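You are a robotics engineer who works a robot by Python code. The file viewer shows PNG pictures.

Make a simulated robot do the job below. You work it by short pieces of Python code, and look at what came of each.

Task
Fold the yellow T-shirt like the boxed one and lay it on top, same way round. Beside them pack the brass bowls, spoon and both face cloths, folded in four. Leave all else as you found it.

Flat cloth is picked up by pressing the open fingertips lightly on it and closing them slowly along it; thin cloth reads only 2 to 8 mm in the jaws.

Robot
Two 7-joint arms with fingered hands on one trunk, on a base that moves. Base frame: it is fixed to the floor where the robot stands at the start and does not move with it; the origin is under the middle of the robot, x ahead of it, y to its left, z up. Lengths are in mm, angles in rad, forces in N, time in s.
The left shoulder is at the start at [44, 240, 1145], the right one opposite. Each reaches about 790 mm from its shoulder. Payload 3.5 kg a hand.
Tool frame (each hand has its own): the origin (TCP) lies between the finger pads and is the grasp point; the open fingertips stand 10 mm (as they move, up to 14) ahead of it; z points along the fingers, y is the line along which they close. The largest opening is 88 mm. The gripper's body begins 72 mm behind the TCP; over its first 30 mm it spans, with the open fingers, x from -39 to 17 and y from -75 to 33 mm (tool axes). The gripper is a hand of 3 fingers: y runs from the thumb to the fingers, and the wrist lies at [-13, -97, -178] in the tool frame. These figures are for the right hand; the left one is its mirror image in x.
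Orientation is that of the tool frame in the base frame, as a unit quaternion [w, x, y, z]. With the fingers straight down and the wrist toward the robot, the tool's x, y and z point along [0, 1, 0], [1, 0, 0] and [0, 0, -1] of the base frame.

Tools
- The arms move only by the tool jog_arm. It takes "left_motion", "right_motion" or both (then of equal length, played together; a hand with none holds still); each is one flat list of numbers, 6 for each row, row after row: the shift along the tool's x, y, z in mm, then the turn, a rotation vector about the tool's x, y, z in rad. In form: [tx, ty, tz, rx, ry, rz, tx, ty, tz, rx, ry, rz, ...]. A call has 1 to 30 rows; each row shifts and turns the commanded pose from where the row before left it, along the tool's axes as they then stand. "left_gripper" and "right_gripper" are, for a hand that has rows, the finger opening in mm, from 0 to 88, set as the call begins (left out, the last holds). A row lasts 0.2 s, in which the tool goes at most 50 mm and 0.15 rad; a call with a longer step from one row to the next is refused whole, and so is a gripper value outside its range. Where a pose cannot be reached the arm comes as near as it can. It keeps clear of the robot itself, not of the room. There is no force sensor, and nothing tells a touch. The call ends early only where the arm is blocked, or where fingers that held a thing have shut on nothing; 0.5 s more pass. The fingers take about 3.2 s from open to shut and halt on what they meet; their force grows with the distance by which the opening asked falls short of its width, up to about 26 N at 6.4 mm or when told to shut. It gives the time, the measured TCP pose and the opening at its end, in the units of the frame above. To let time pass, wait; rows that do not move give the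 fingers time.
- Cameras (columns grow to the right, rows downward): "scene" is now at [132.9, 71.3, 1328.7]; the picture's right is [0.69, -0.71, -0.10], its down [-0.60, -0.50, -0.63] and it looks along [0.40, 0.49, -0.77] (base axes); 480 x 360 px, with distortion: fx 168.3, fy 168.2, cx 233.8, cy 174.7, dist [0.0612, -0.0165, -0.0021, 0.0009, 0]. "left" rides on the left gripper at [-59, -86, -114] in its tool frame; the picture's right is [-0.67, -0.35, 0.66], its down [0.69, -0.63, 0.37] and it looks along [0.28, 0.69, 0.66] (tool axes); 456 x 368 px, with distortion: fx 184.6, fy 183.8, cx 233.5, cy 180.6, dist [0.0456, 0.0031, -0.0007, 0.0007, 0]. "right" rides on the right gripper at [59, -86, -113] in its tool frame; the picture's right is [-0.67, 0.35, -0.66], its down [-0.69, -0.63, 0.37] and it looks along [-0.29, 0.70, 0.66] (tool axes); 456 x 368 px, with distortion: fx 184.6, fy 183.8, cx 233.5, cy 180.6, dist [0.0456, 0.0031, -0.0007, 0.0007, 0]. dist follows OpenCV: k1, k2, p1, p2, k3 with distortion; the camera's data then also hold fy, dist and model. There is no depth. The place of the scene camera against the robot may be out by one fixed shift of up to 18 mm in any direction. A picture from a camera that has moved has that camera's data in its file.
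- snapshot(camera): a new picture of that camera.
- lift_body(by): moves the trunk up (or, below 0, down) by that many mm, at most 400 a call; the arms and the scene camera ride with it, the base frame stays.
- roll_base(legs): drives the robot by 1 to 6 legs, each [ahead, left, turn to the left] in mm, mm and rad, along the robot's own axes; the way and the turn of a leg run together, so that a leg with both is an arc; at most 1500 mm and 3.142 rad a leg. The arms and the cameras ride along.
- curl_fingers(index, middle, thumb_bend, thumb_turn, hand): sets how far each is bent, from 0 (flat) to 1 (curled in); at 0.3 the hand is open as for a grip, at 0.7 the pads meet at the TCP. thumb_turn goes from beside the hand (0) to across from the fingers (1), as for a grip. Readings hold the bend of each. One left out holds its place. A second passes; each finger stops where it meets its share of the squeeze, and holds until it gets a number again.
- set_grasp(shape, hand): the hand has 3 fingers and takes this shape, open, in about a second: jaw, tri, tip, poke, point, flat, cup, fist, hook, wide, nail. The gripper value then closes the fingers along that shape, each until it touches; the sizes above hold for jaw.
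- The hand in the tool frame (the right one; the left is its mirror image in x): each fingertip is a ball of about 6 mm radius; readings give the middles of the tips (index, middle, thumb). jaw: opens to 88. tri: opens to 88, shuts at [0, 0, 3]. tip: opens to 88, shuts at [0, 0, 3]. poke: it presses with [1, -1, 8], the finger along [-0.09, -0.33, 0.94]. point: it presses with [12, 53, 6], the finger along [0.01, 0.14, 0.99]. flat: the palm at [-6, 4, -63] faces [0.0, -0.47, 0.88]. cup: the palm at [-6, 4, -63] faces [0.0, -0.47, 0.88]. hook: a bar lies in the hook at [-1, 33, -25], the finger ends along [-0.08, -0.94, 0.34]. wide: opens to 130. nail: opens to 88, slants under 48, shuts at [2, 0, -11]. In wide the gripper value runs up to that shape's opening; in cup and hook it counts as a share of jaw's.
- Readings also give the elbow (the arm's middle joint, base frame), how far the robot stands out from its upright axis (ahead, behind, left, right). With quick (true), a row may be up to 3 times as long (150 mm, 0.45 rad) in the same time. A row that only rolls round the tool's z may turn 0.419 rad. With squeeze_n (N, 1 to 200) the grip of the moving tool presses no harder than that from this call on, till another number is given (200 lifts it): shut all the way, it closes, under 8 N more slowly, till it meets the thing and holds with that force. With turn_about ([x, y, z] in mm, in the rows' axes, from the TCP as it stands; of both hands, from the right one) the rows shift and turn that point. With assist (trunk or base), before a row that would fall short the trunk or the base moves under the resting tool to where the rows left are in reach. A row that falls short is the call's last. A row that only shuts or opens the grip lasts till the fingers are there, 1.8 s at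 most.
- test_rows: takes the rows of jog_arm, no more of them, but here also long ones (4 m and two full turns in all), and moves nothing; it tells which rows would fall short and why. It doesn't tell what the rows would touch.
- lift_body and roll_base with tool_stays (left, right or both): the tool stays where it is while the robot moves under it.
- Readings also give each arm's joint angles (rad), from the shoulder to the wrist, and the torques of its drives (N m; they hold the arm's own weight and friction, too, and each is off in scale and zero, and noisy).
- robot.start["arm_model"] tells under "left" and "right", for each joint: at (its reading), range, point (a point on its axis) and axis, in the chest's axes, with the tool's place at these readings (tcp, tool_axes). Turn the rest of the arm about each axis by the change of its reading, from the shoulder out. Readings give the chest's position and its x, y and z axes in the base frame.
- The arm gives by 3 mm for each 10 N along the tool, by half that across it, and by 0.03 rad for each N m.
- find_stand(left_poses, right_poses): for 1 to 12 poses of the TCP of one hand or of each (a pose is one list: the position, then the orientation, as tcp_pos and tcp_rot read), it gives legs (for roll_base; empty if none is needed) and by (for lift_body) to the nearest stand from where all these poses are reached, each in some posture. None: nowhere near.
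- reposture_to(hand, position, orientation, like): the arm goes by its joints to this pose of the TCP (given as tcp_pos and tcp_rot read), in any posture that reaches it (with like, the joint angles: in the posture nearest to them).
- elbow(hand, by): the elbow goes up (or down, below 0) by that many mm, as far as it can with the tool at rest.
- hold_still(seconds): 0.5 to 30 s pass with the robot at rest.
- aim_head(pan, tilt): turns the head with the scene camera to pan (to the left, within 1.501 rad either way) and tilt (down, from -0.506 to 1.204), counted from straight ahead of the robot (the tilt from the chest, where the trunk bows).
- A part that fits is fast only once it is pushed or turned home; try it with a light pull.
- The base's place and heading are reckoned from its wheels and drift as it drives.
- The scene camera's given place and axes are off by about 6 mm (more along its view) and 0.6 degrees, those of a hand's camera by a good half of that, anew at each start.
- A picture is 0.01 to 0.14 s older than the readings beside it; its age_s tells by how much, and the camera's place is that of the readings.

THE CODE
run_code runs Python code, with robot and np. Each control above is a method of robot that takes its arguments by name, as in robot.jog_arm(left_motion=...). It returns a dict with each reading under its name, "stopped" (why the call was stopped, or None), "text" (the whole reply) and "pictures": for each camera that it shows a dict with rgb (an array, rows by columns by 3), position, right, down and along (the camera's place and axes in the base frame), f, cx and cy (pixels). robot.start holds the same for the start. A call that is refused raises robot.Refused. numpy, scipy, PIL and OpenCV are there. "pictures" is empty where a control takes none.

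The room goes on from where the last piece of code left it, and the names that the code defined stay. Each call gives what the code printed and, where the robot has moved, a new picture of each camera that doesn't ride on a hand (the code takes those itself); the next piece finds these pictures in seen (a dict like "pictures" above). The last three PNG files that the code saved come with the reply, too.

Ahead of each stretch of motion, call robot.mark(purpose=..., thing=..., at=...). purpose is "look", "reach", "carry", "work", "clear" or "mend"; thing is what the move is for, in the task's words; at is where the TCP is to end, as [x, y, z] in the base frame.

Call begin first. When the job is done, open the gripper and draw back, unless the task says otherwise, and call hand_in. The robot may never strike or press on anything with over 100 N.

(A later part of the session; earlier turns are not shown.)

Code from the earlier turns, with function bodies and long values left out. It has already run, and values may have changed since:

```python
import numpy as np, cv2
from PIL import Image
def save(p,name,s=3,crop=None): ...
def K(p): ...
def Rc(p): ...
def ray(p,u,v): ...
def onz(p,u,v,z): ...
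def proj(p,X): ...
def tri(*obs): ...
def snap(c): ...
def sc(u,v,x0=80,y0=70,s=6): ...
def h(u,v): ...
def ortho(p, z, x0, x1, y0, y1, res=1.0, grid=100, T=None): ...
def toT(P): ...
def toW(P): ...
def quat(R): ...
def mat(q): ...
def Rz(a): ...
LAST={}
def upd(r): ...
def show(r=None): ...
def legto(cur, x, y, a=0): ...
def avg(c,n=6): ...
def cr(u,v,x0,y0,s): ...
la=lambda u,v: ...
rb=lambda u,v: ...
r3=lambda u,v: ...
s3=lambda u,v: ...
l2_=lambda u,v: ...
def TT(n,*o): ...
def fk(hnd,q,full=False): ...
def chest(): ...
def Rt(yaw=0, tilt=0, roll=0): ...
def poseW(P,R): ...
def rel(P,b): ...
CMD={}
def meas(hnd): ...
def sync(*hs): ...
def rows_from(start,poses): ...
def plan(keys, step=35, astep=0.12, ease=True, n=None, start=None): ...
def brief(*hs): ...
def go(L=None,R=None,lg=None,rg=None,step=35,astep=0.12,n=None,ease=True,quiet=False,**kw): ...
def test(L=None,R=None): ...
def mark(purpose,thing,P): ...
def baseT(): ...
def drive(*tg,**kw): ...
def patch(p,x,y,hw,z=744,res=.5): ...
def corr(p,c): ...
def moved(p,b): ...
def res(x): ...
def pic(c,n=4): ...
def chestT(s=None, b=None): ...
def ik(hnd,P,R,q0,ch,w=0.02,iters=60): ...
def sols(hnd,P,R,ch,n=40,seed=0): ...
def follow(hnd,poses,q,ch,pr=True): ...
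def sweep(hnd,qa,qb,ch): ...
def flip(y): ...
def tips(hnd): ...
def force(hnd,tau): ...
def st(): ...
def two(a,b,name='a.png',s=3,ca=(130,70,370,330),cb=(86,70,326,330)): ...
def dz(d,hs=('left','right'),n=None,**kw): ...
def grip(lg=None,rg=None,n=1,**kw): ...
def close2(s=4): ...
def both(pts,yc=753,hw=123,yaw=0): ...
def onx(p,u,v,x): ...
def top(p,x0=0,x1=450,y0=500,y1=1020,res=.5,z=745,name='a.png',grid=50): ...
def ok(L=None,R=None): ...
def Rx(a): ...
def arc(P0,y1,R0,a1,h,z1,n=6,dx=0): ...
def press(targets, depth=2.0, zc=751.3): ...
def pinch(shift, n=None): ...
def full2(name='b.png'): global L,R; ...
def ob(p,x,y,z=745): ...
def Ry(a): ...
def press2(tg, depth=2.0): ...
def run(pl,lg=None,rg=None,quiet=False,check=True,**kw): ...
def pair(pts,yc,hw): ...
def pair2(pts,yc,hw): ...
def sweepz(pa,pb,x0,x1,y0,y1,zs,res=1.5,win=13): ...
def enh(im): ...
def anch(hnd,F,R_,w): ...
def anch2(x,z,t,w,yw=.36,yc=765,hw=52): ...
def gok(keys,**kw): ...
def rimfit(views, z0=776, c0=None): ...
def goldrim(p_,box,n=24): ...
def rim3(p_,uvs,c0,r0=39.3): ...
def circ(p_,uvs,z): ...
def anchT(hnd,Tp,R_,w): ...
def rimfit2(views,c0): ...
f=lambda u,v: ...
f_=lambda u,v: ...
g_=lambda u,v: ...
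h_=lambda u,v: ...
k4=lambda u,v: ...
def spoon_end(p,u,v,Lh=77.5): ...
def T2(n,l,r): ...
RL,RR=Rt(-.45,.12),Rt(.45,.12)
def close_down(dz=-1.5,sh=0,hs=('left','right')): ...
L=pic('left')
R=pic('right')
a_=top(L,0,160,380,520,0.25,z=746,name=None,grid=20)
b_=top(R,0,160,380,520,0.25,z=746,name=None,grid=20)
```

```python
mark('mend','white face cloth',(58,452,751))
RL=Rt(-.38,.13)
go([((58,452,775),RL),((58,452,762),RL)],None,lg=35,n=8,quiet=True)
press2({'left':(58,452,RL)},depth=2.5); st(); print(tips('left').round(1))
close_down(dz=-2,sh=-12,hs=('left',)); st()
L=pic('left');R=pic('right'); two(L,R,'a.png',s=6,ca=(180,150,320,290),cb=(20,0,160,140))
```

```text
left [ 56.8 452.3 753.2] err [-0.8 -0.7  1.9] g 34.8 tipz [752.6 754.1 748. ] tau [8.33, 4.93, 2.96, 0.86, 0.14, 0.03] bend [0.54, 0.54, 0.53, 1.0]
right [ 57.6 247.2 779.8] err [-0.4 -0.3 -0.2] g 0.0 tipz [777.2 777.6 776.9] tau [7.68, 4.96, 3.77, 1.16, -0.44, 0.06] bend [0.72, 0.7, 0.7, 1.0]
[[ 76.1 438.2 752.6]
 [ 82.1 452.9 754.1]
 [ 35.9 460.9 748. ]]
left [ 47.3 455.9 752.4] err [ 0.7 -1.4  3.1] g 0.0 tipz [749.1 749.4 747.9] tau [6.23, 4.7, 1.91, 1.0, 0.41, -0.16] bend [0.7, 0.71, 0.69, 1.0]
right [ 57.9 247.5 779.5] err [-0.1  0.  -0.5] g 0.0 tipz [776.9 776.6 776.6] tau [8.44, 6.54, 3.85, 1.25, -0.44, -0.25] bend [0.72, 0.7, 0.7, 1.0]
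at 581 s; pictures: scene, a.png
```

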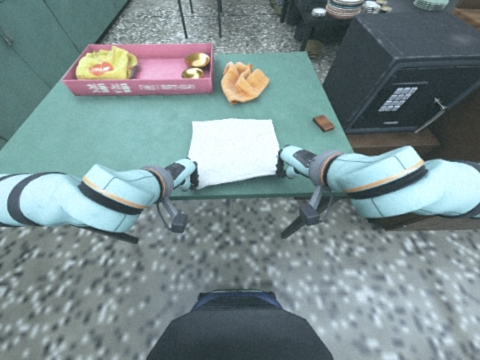

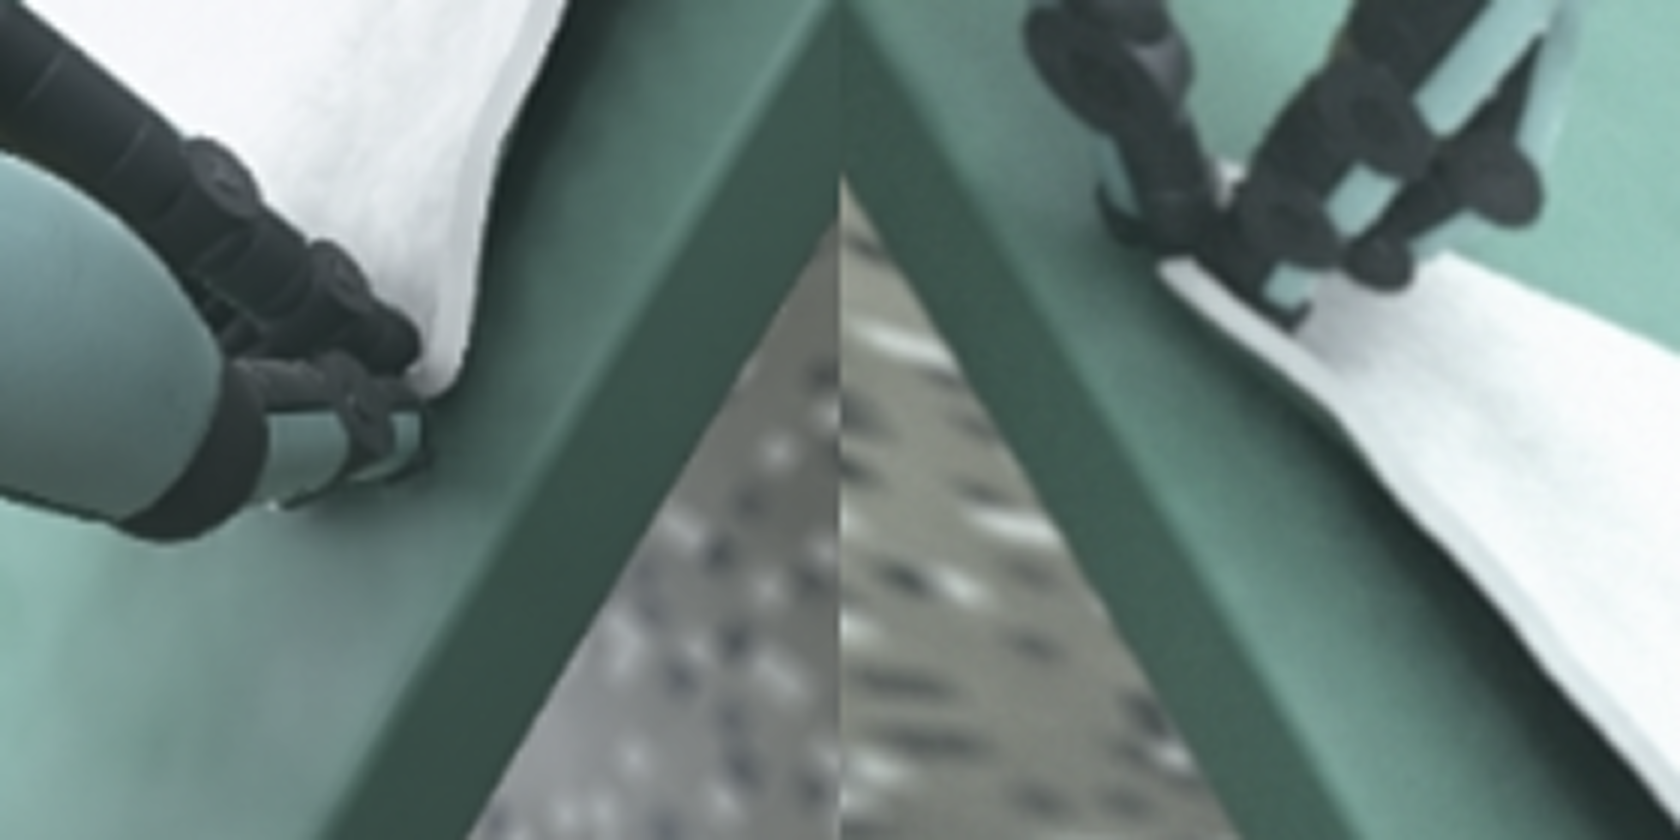

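```python
mark('work','white face cloth',(280,240,762))
go([((52,458,780),Rt(-.4,.2)),((75,458,815),Rt(-.4,.3))],[((60,247.5,792),Rt(.43,.22)),((80,248,815),Rt(.4,.3))],step=14,quiet=True); st()
full2('c.png'); S=pic('scene',8); top(S,0,400,130,560,0.5,z=746,name='b.png',grid=20)
```

```text
left [ 75.7 457.  814.7] err [ 0.7 -1.  -0.3] g 0.0 tipz [812.8 811.7 811.6] tau [9.97, 5.7, 4.44, 2.07, -0.27, -0.03] bend [0.72, 0.71, 0.7, 1.0]
right [ 80.4 248.4 814.7] err [ 0.4  0.4 -0.3] g 0.0 tipz [811.7 812.4 811.6] tau [8.08, 5.95, 3.79, 1.18, -0.51, -0.07] bend [0.72, 0.7, 0.7, 1.0]
at 583 s; pictures: scene, c.png, b.png
```

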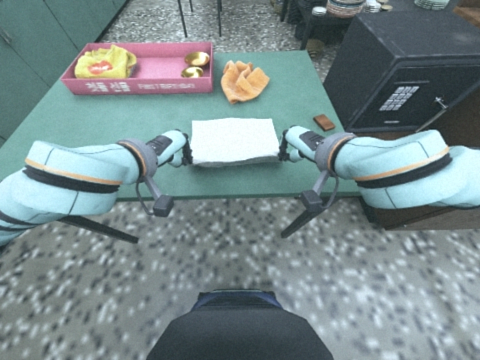

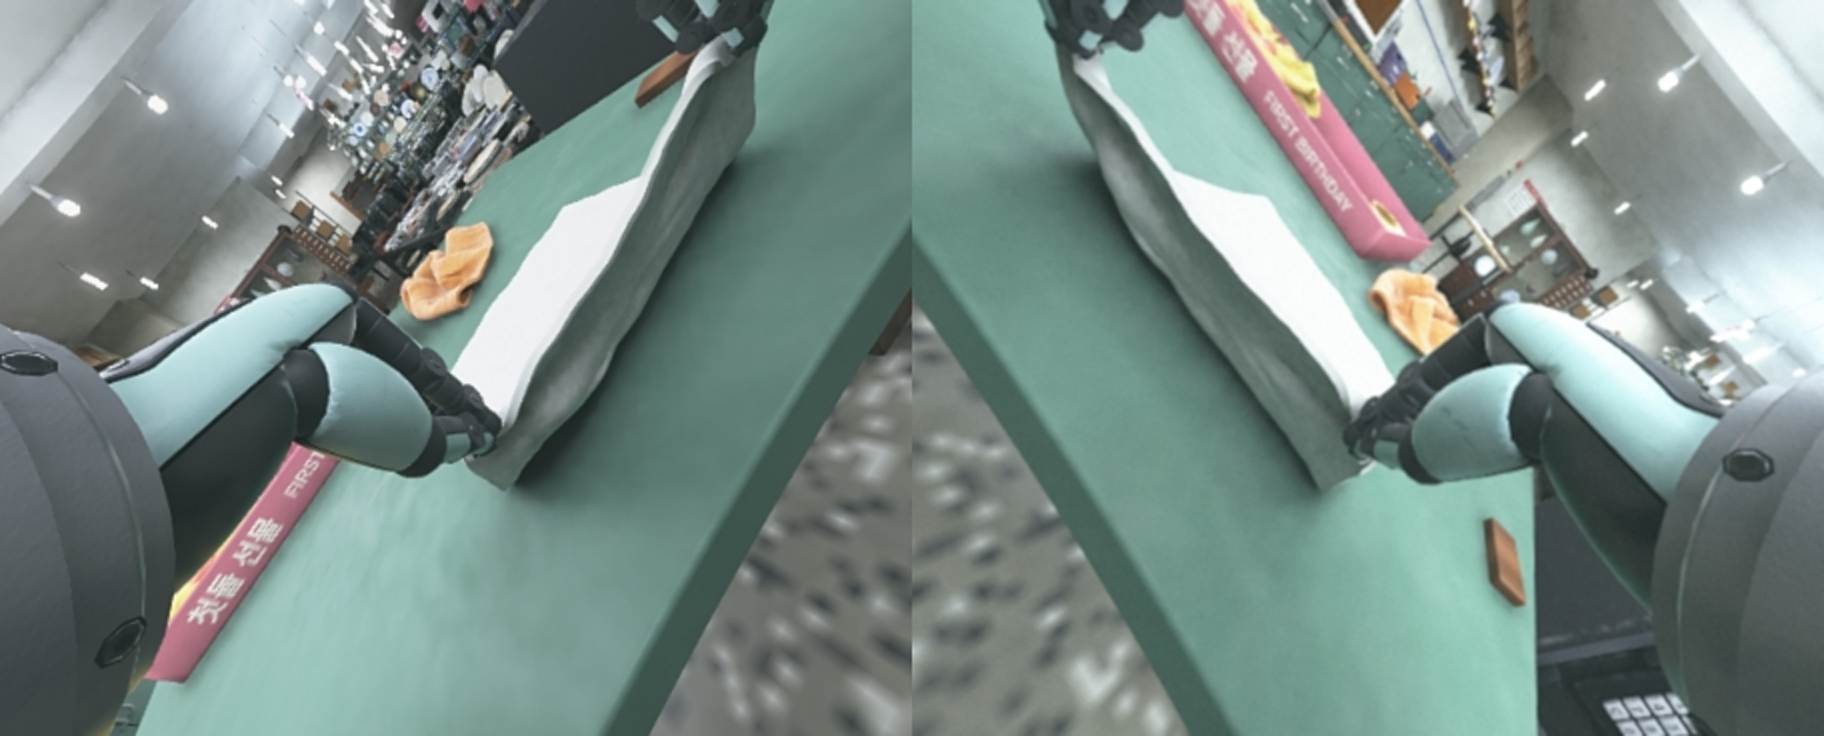

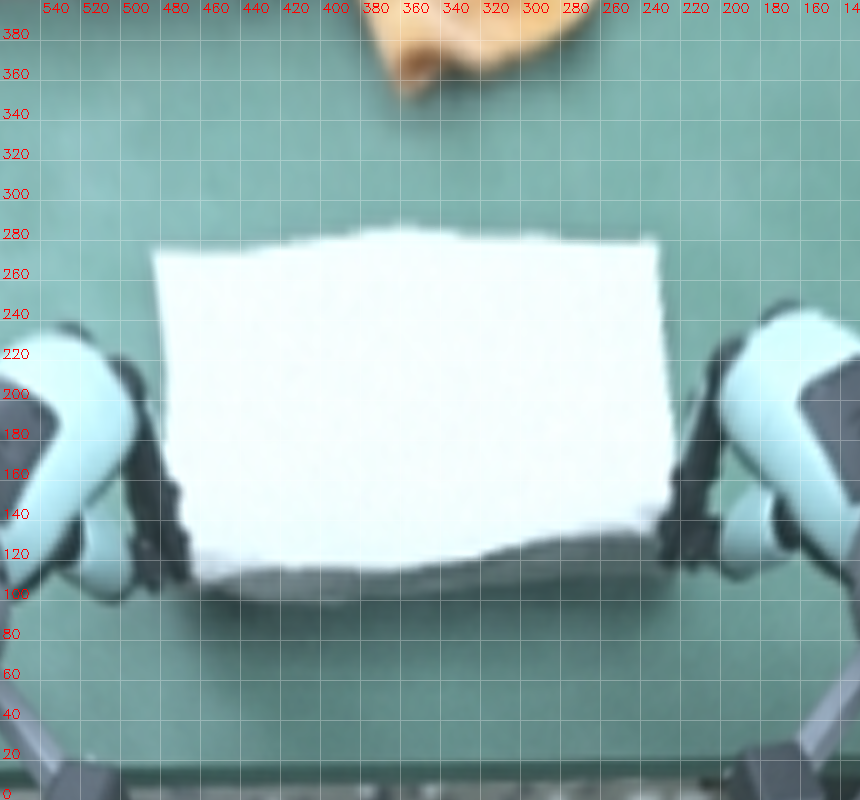

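```python
mark('work','white face cloth',(268,250,760))
go([((120,461,842),Rt(-.35,.22)),((175,464,840),Rt(-.3,.1)),((230,466,808),Rt(-.25,-.08)),((262,467,772),Rt(-.2,-.2))],
   [((123,248,842),Rt(.35,.22)),((178,248,840),Rt(.3,.1)),((233,248,808),Rt(.25,-.08)),((265,248,772),Rt(.2,-.2))],step=20)
full2('c.png'); S=pic('scene',8); top(S,60,400,130,560,0.5,z=748,name='b.png',grid=20)
```

```text
left [262.9 465.1 771.3] err [ 0.9 -1.9 -0.7] 0.003 grip 0.0 q [1.501, 0.648, -0.656, 1.344, 1.466, -1.874, 1.161] el [ -6. 669. 883.]
right [265.5 248.5 771.4] err [ 0.5  0.5 -0.6] 0.006 grip 0.0 q [1.627, 0.738, -0.915, 1.325, 1.564, -1.686, 1.173] el [  1.  26. 921.]
at 586 s; pictures: scene, c.png, b.png
```

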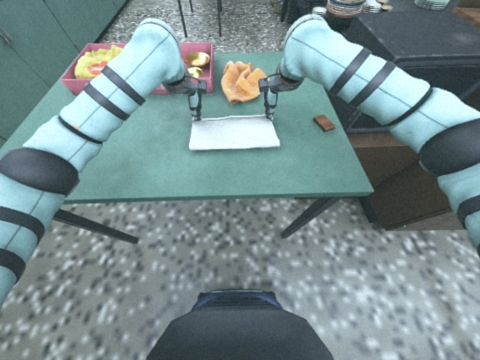

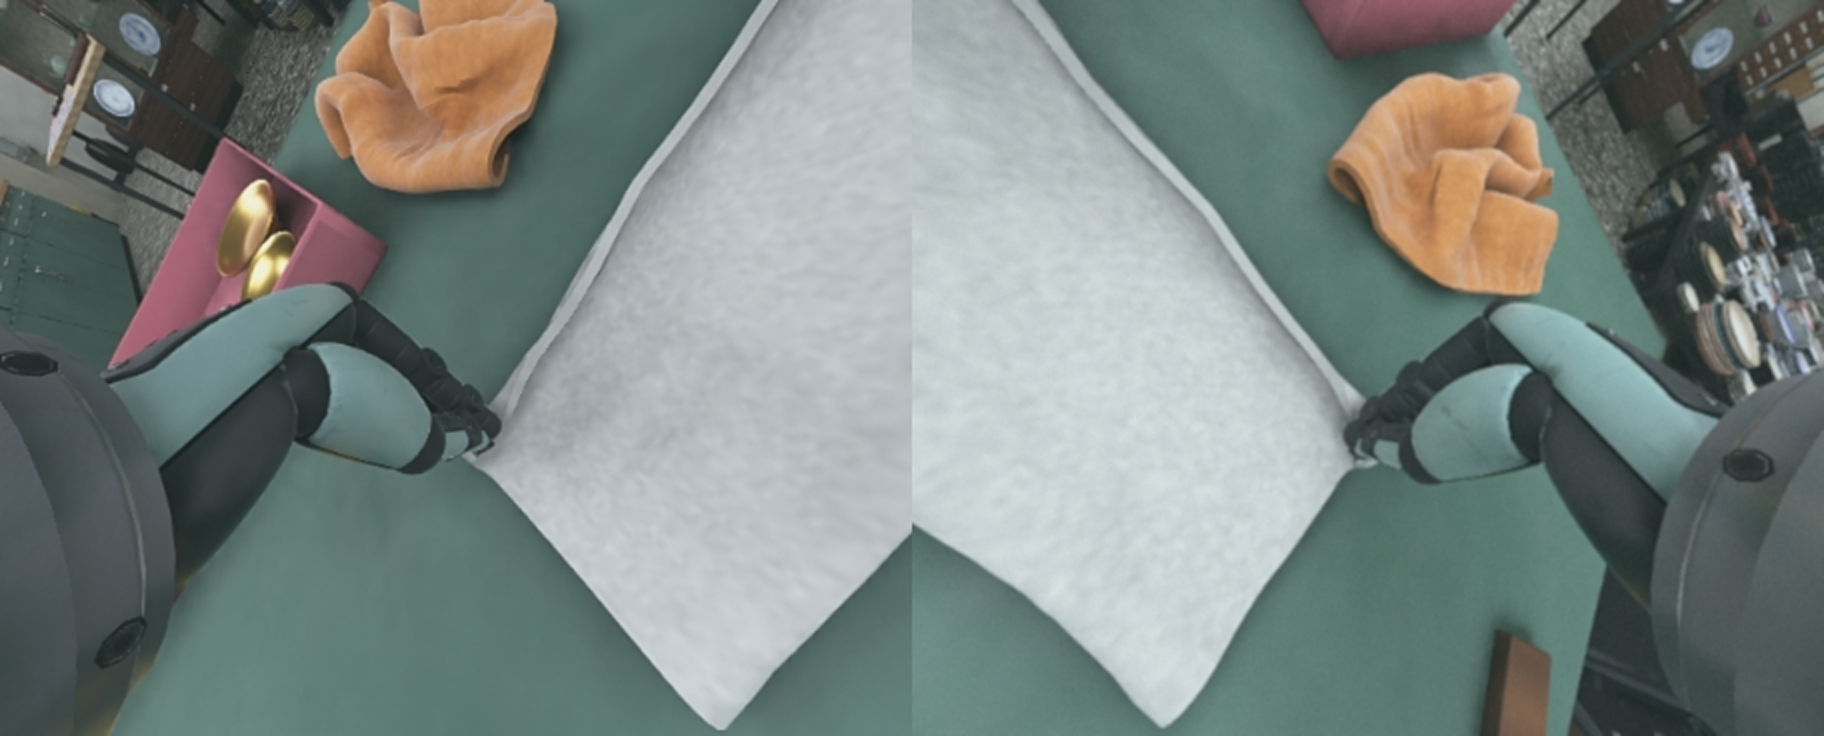

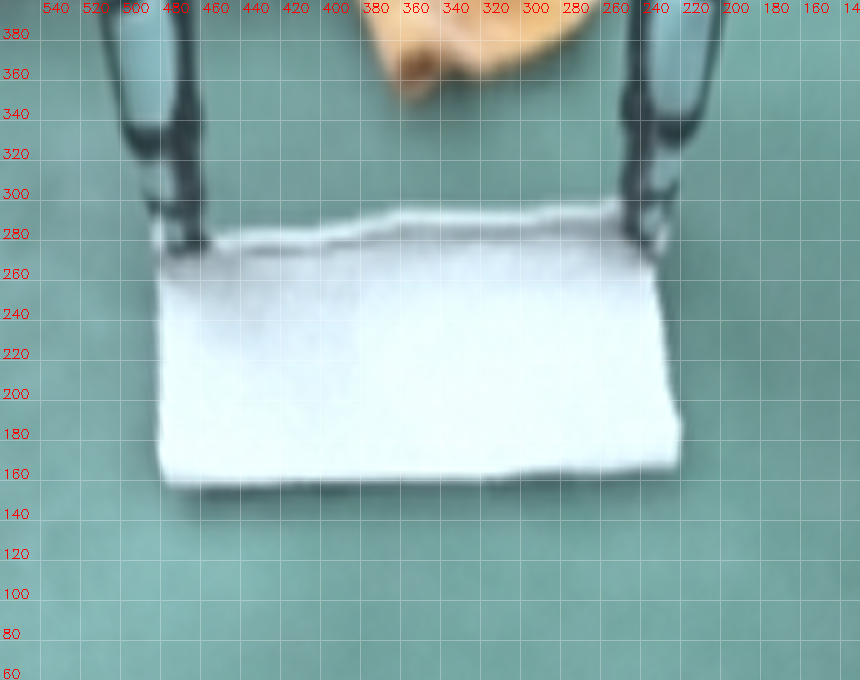

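```python
RL,RR=Rt(-.2,-.2),Rt(.2,-.2)
go([((267,467,761),RL)],[((270,247,761),RR)],step=8,quiet=True)
mark('clear','white face cloth',(290,240,810))
pl=plan({'left':[((286,465,766),RL)],'right':[((289,249,766),RR)]},n=7,ease=False)
for h_ in pl: pl[h_]=pl[h_]+[pl[h_][-1]]*2
run(pl,40,40,quiet=True); st()
go([((295,466,785),Rt(-.25,-.1)),((290,475,825),Rt(-.4,0))],[((298,248,785),Rt(.25,-.1)),((290,238,825),Rt(.4,0))],step=22,quiet=True)
full2('c.png'); S=pic('scene',8); top(S,60,400,130,560,0.5,z=750,name='b.png',grid=20)
```

```text
left [286.6 464.  765.4] err [ 0.6 -1.  -0.6] g 39.8 tipz [755.9 757.7 768.2] tau [16.3, 5.0, 4.35, 3.19, -0.03, 0.11] bend [0.51, 0.54, 0.51, 1.0]
right [289.2 248.8 765.8] err [ 0.2 -0.2 -0.2] g 39.8 tipz [757.2 757.5 767.9] tau [13.85, 5.79, 4.02, 1.82, -0.13, 0.08] bend [0.51, 0.53, 0.52, 1.0]
at 593 s; pictures: scene, c.png, b.png
```

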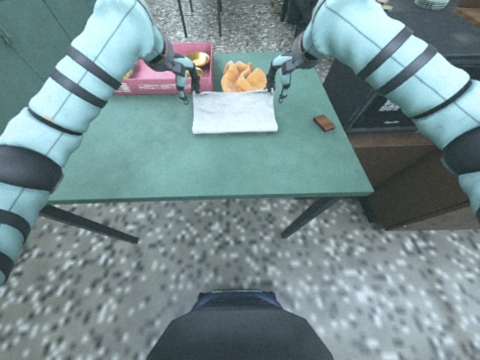

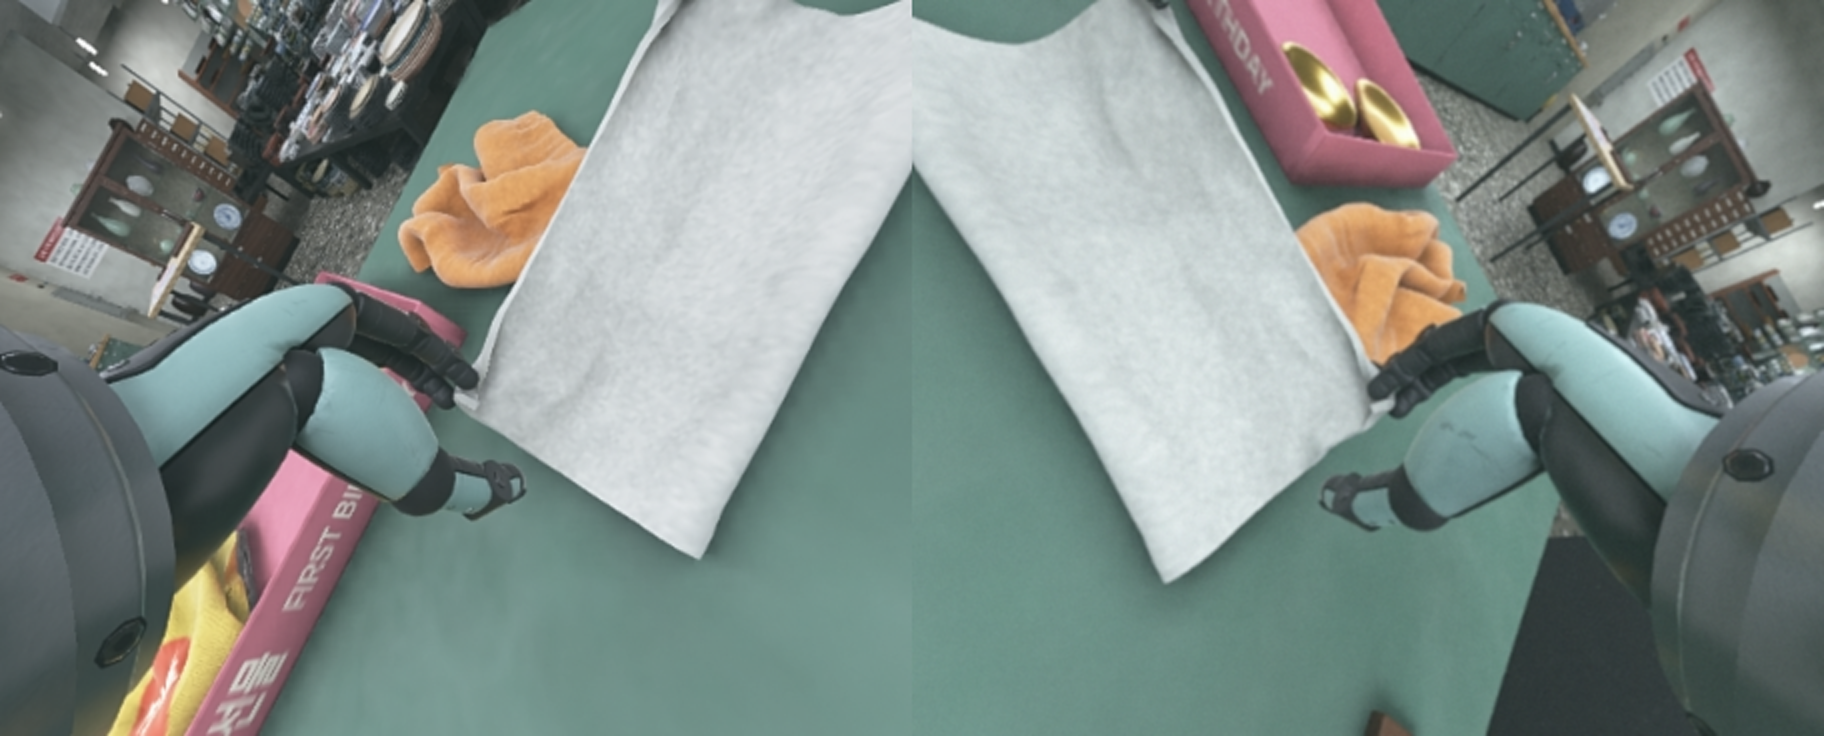

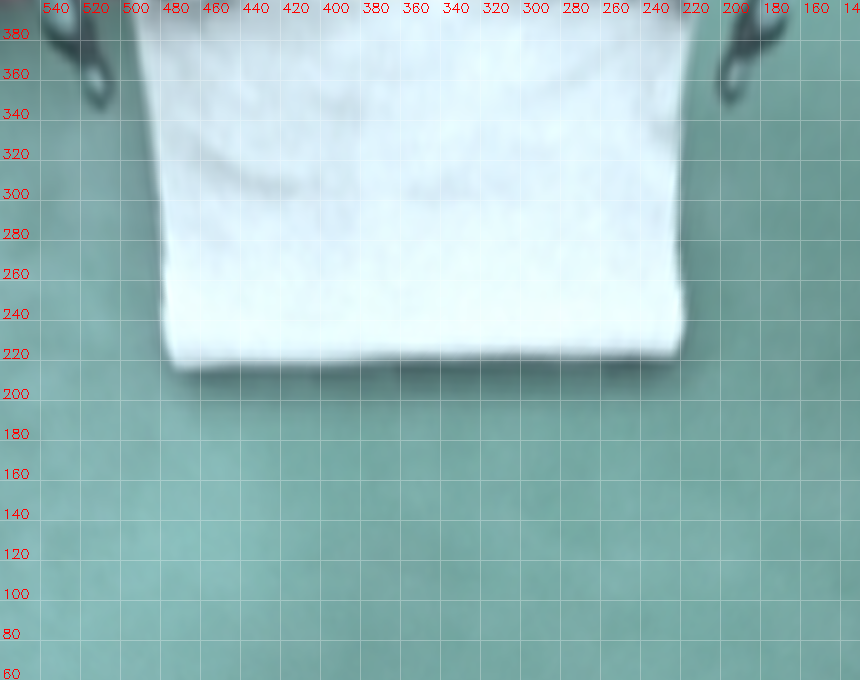

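```python
L=pic('left',8);R=pic('right',8); two(L,R,'a.png',s=9,ca=(180,150,280,250),cb=(180,150,280,250)); st(); print(LAST['left_fingertips'],LAST['right_fingertips'])
save(S,'b.png',8,(160,50,310,150))
```

```text
left [290.1 473.8 824.7] err [ 0.1 -1.2 -0.3] g 40.8 tipz [821.1 821.5 822.2] tau [15.68, 5.86, 4.87, 3.02, -0.14, 0.15] bend [0.53, 0.51, 0.51, 1.0]
right [290.  236.9 824.2] err [-0.  -1.1 -0.8] g 38.4 tipz [821.2 819.8 820.9] tau [13.82, 5.1, 4.61, 1.51, -0.1, 0.1] bend [0.53, 0.51, 0.52, 1.0]
[[-4.9, 25.1, 3.6], [9.4, 27.3, 3.3], [-0.3, -26.8, 2.5]] [[4.4, 25.2, 3.1], [-10.6, 26.0, 4.5], [-0.1, -26.7, 3.2]]
at 593 s; pictures: a.png, b.png
```

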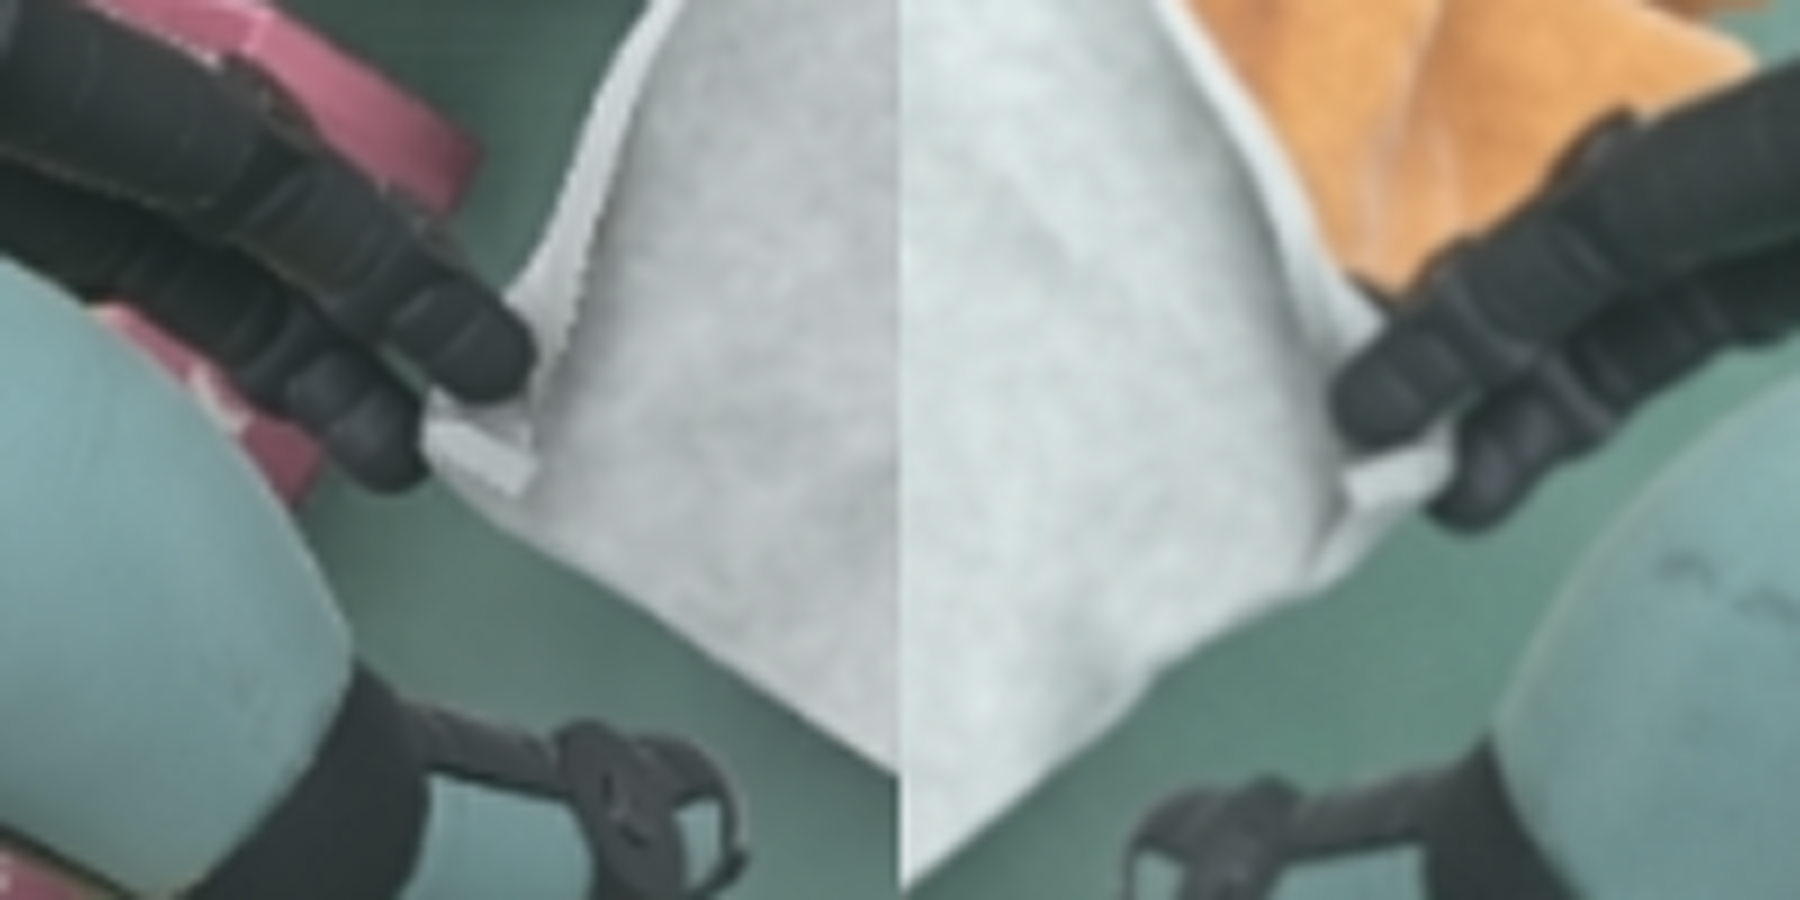

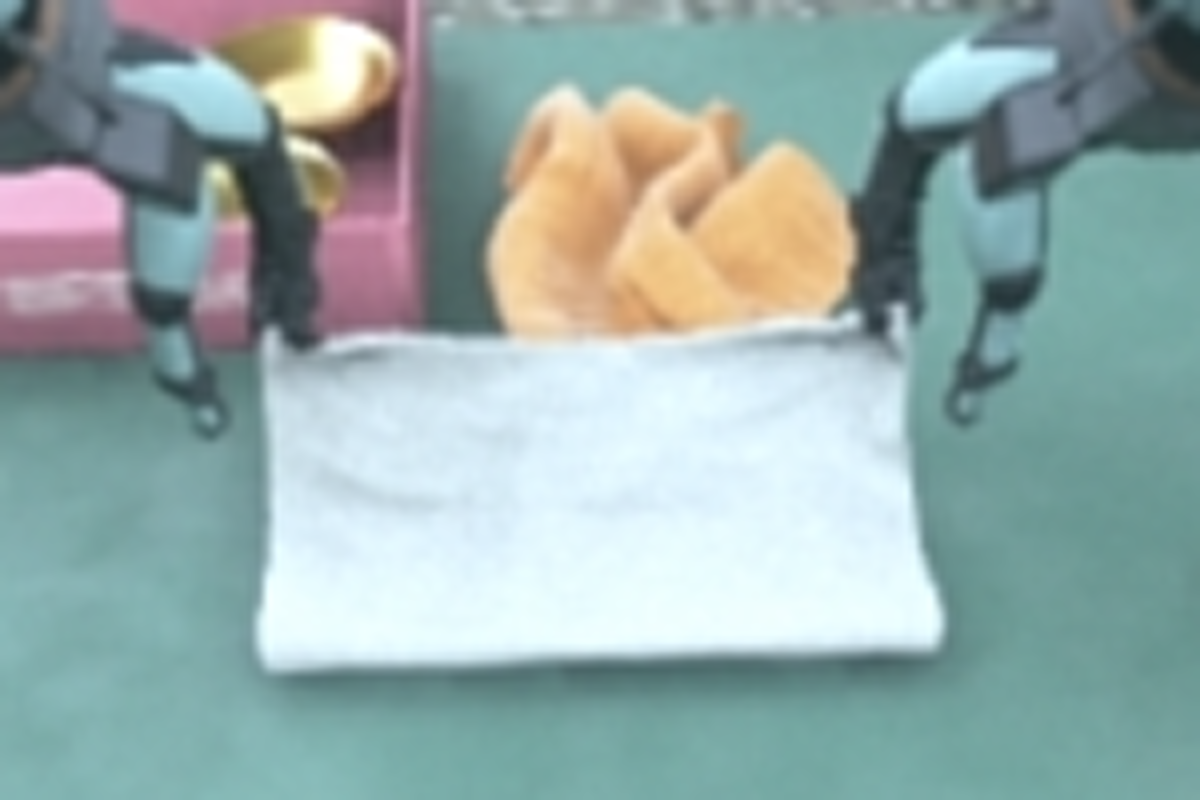

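```python
mark('mend','white face cloth',(312,250,760))
def anchF(hnd,F,R_,w):  # anchored at the index tip
    return (np.array(F,float)-R_@np.array([-4.7 if hnd=='left' else 4.5,w/2+5.3,3.3]),R_)
print(tips('left')[0].round(1),tips('right')[0].round(1))
go([anchF('left',(326,460,795),Rt(-.15,0),40),anchF('left',(334,460,763),Rt(.1,0),40)],[anchF('right',(326,251,795),Rt(.15,0),40),anchF('right',(335,251,763),Rt(-.1,0),40)],step=14); st()
full2('c.png'); S=pic('scene',8); top(S,120,460,130,560,0.5,z=750,name='b.png',grid=20)
```

```text
[311.3 459.5 821.1] [311.4 250.9 821.2]
left [308.7 461.6 765.6] err [ 0.3 -0.6 -0.7] 0.004 grip 39.6 q [1.501, 0.572, -0.681, 1.279, 1.11, -1.759, 1.405] el [ -3. 648. 874.]
right [308.9 249.2 766. ] err [-0.5  0.1 -0.3] 0.006 grip 39.8 q [1.616, 0.67, -0.932, 1.279, 1.237, -1.627, 1.48] el [  4.  44. 910.]
left [308.7 461.6 765.6] err [ 0.3 -0.6 -0.7] g 39.6 tipz [762.3 761.3 763.1] tau [16.64, 4.15, 4.9, 3.02, -0.19, 0.03] bend [0.52, 0.51, 0.51, 1.0]
right [308.9 249.2 766. ] err [-0.5  0.1 -0.3] g 39.8 tipz [761.8 762.5 762.8] tau [14.05, 4.66, 4.44, 1.59, -0.26, -0.03] bend [0.51, 0.52, 0.52, 1.0]
at 594 s; pictures: scene, c.png, b.png
```

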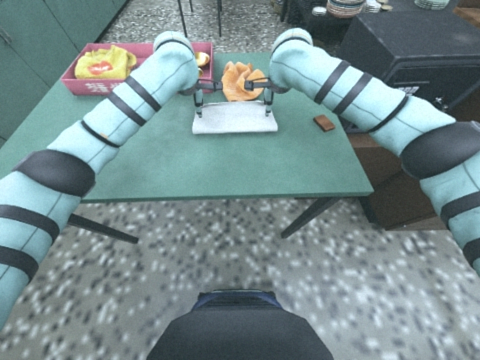

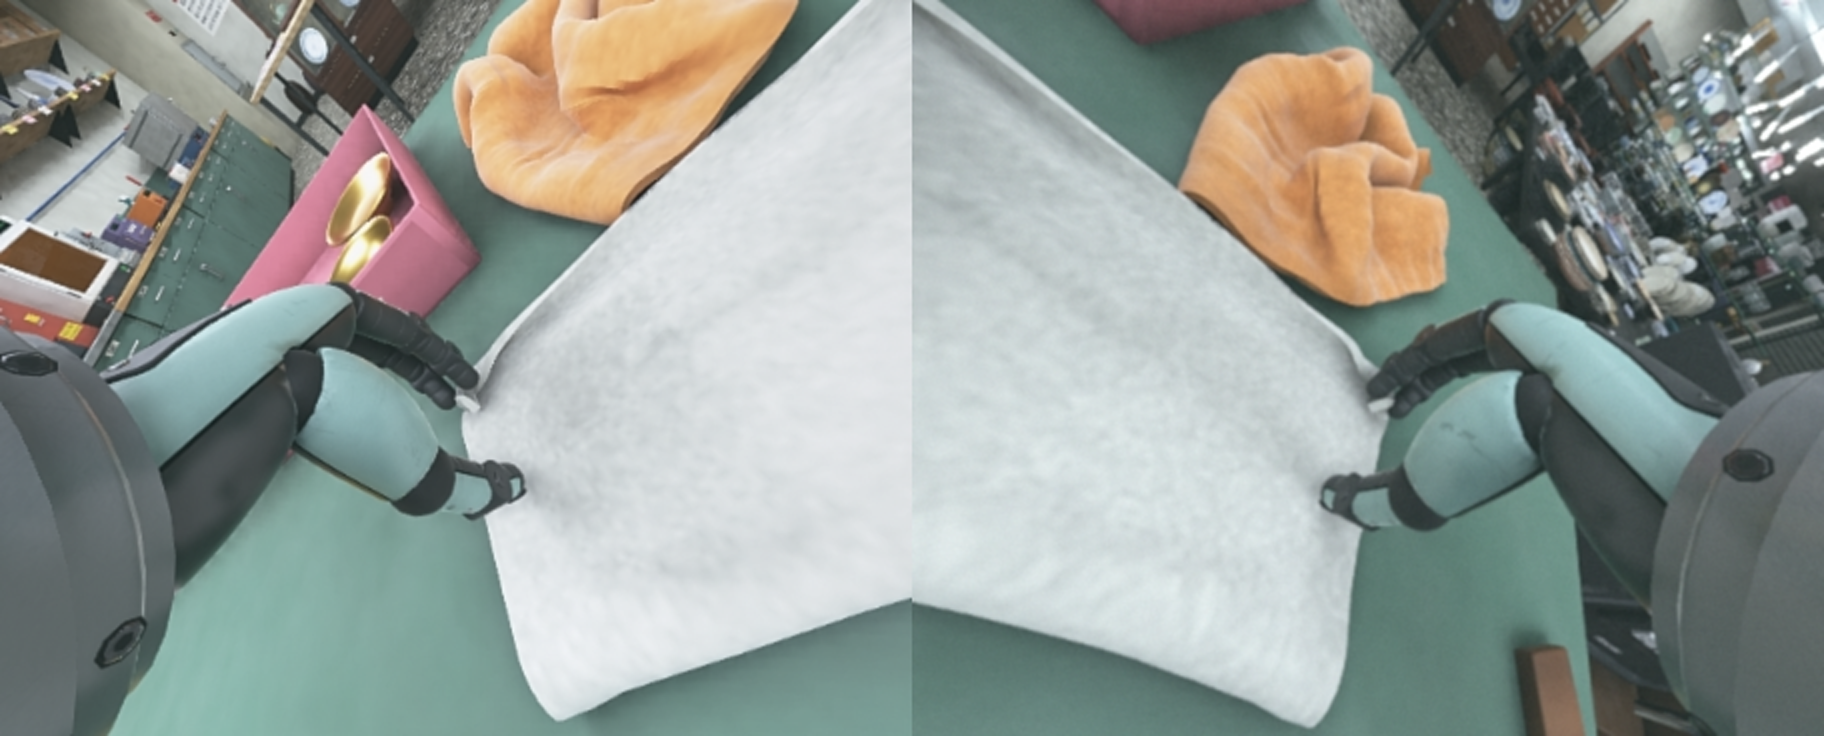

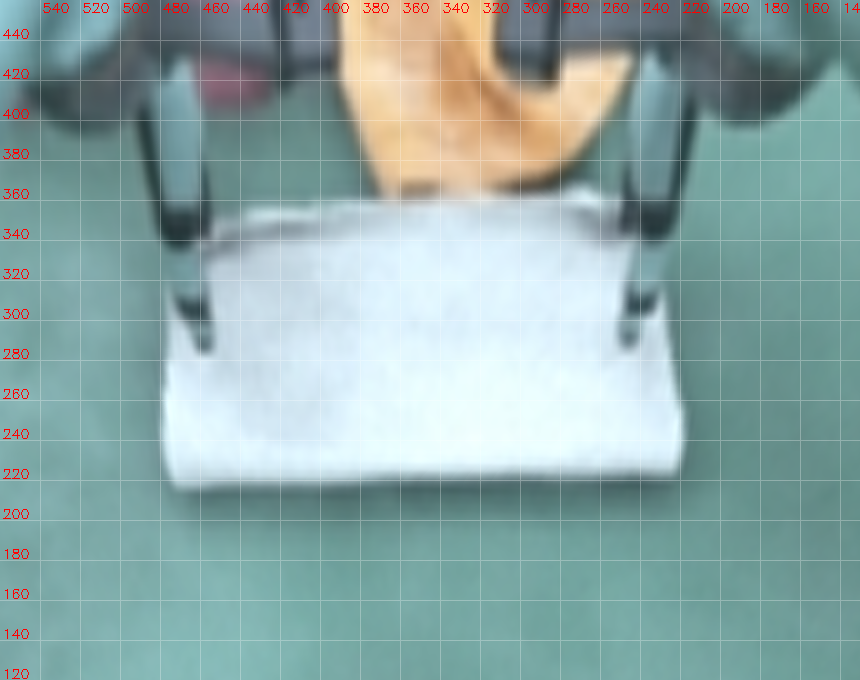

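```python
a_=top(L,180,400,200,510,0.5,z=750,name=None,grid=20); b_=top(R,180,400,200,510,0.5,z=750,name=None,grid=20); c_=top(S,180,400,200,510,0.5,z=750,name=None,grid=20); Image.fromarray(np.hstack([a_,b_,c_])).save('a.png')
print(toT(L['position']).round(),toT(R['position']).round(),toT(S['position']).round())
```

```text
[225. 392. 877.] [228. 315. 883.] [-146.  352. 1123.]
at 594 s; pictures: a.png
```

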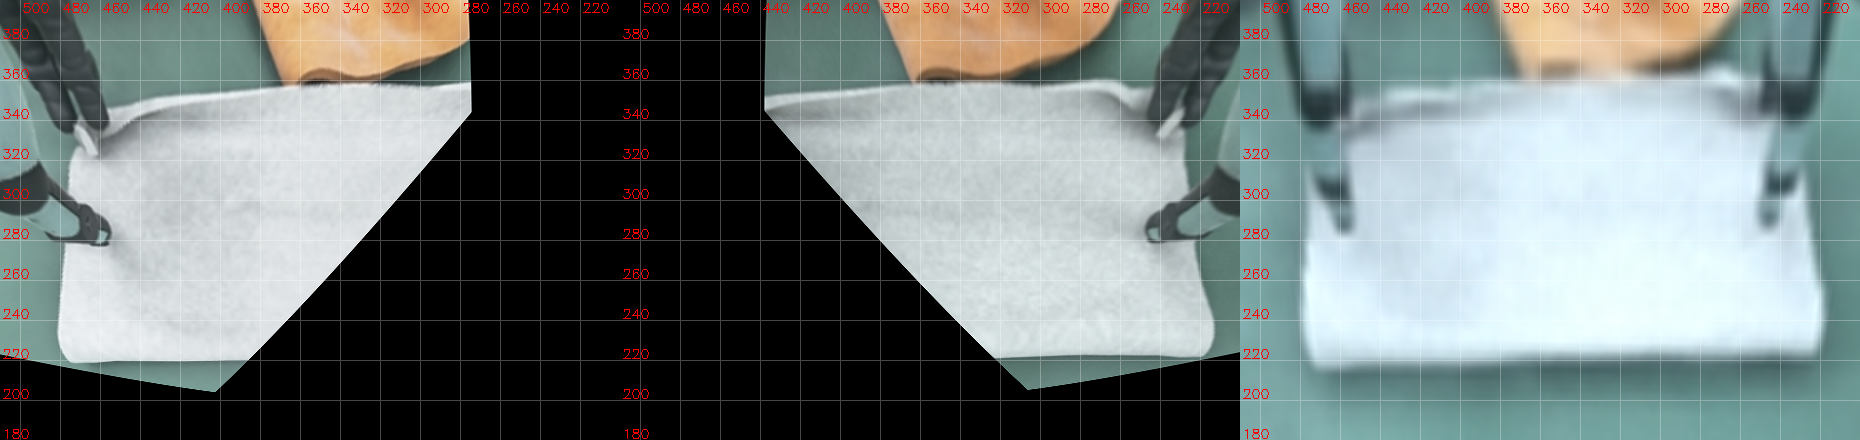

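```python
TL,TR=np.array([277,459,752.5]),np.array([278,251,752.5])
go([anchT('left',TL,Rt(.1,.14),40)],[anchT('right',TR,Rt(-.1,.14),40)],step=6,quiet=True); st()
pl=plan({'left':[anchT('left',TL,Rt(.1,.42),60)],'right':[anchT('right',TR,Rt(-.1,.42),60)]},n=5,ease=False)
run(pl,60,60,quiet=True); st()
L=pic('left',6);R=pic('right',6); two(L,R,'a.png',s=5,ca=(150,120,330,300),cb=(130,120,310,300))
```

```text
left [302.9 460.4 758.8] err [ 0.4 -1.2  0.2] g 39.4 tipz [759.1 758.1 753.4] tau [14.31, 3.74, 4.12, 2.5, -0.01, -0.06] bend [0.52, 0.51, 0.52, 1.0]
right [303.3 247.9 758.8] err [-0.2 -0.5  0.2] g 40.0 tipz [759.2 758.9 751.8] tau [12.45, 4.48, 4.07, 1.41, -0.15, -0.11] bend [0.52, 0.52, 0.52, 1.0]
left [308.2 460.7 770.1] err [-0.8 -1.5  0.5] g 61.6 tipz [781.  782.6 752.3] tau [12.74, 4.63, 4.34, 2.49, -0.28, 0.04] bend [0.43, 0.43, 0.42, 0.99]
right [310.  247.1 770.1] err [ 0.  -0.7  0.5] g 60.2 tipz [782.8 780.5 753.4] tau [11.35, 5.02, 3.98, 1.76, -0.21, 0.0] bend [0.43, 0.42, 0.42, 0.99]
at 597 s; pictures: scene, a.png
```

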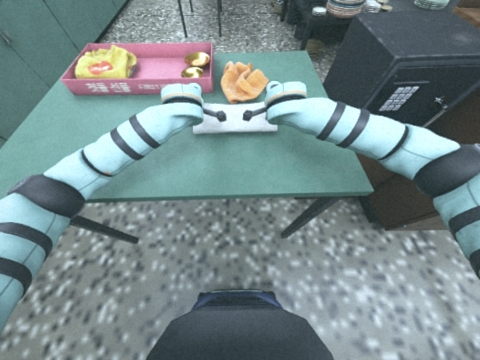

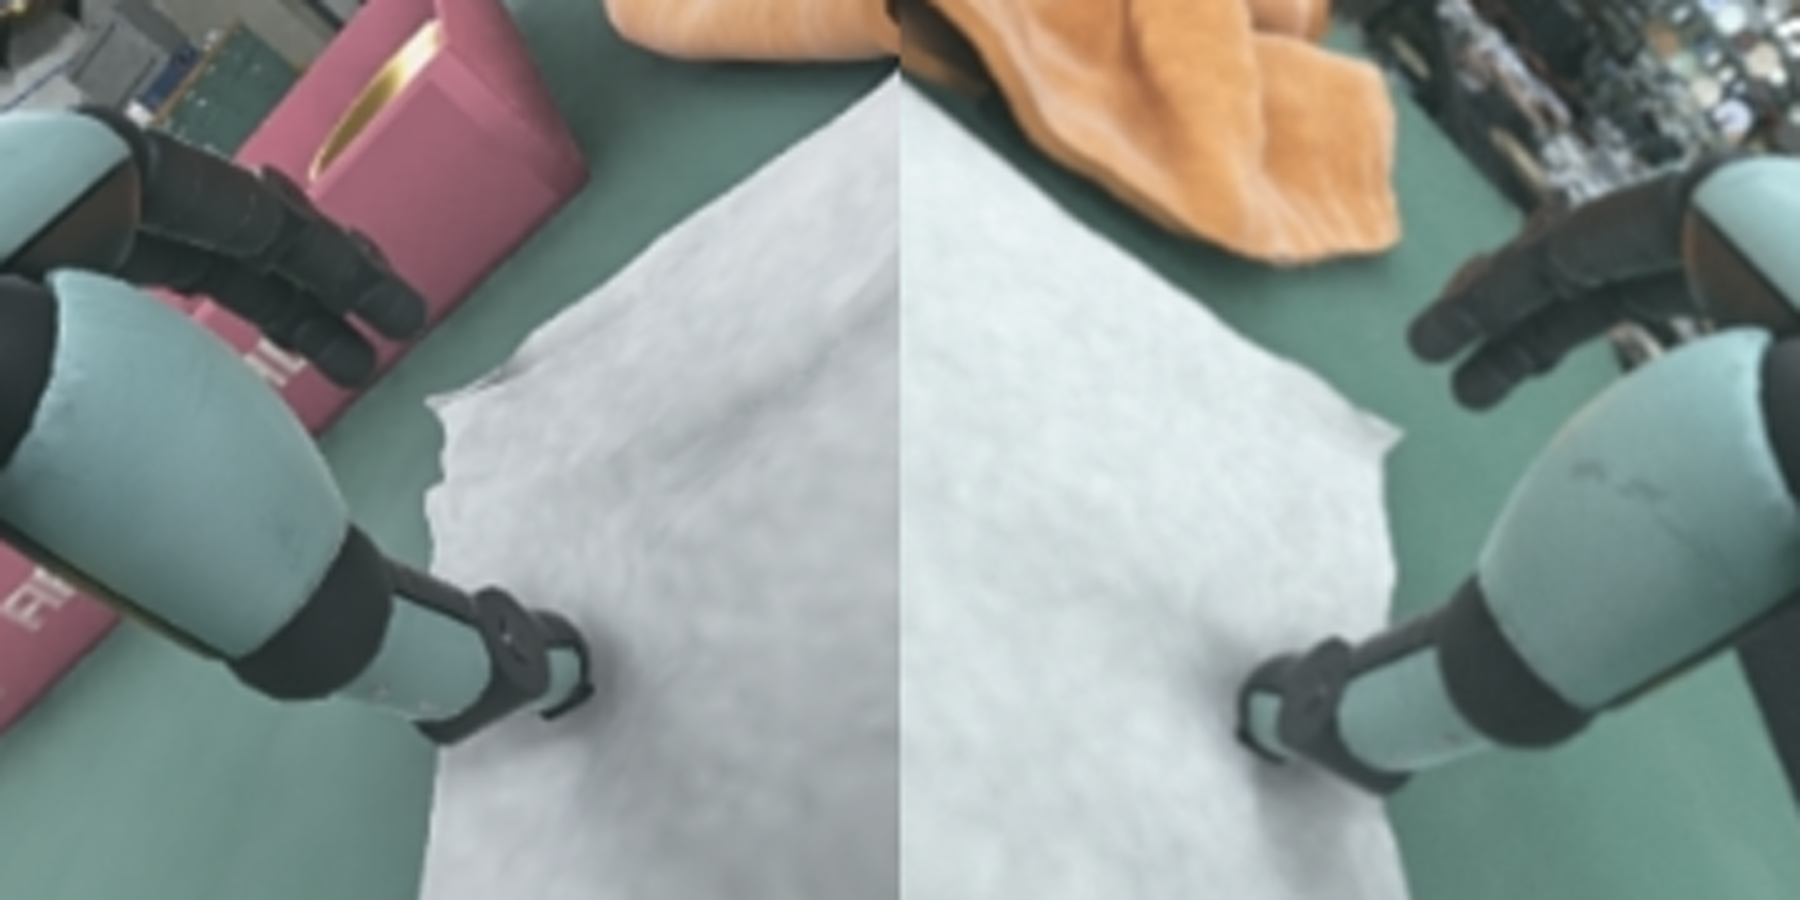

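```python
mark('work','white face cloth',(140,247,770))
def shift(d,hs=('left','right'),**kw):
    k={h_:[(CMD[h_][0]+np.array(d,float),CMD[h_][1])] for h_ in hs}
    return go(k.get('left'),k.get('right'),**kw)
shift((-40,0,0),step=12,quiet=True); st()
L=pic('left',6);R=pic('right',6); S=pic('scene',6)
a_=top(L,140,400,200,510,0.5,z=750,name=None,grid=20); b_=top(R,140,400,200,510,0.5,z=750,name=None,grid=20); c_=top(S,140,400,200,510,0.5,z=750,name=None,grid=20); Image.fromarray(np.hstack([a_,b_,c_])).save('a.png')
```

```text
left [269.  461.1 770.2] err [ 0.  -1.1  0.6] g 60.0 tipz [781.2 782.8 753.4] tau [12.4, 3.52, 4.54, 2.4, 0.0, -0.1] bend [0.43, 0.42, 0.43, 0.99]
right [269.9 247.3 770.3] err [-0.1 -0.4  0.7] g 59.8 tipz [783.  782.2 752.5] tau [11.17, 3.91, 4.11, 1.73, -0.15, -0.1] bend [0.43, 0.43, 0.42, 0.99]
at 599 s; pictures: scene, a.png
```

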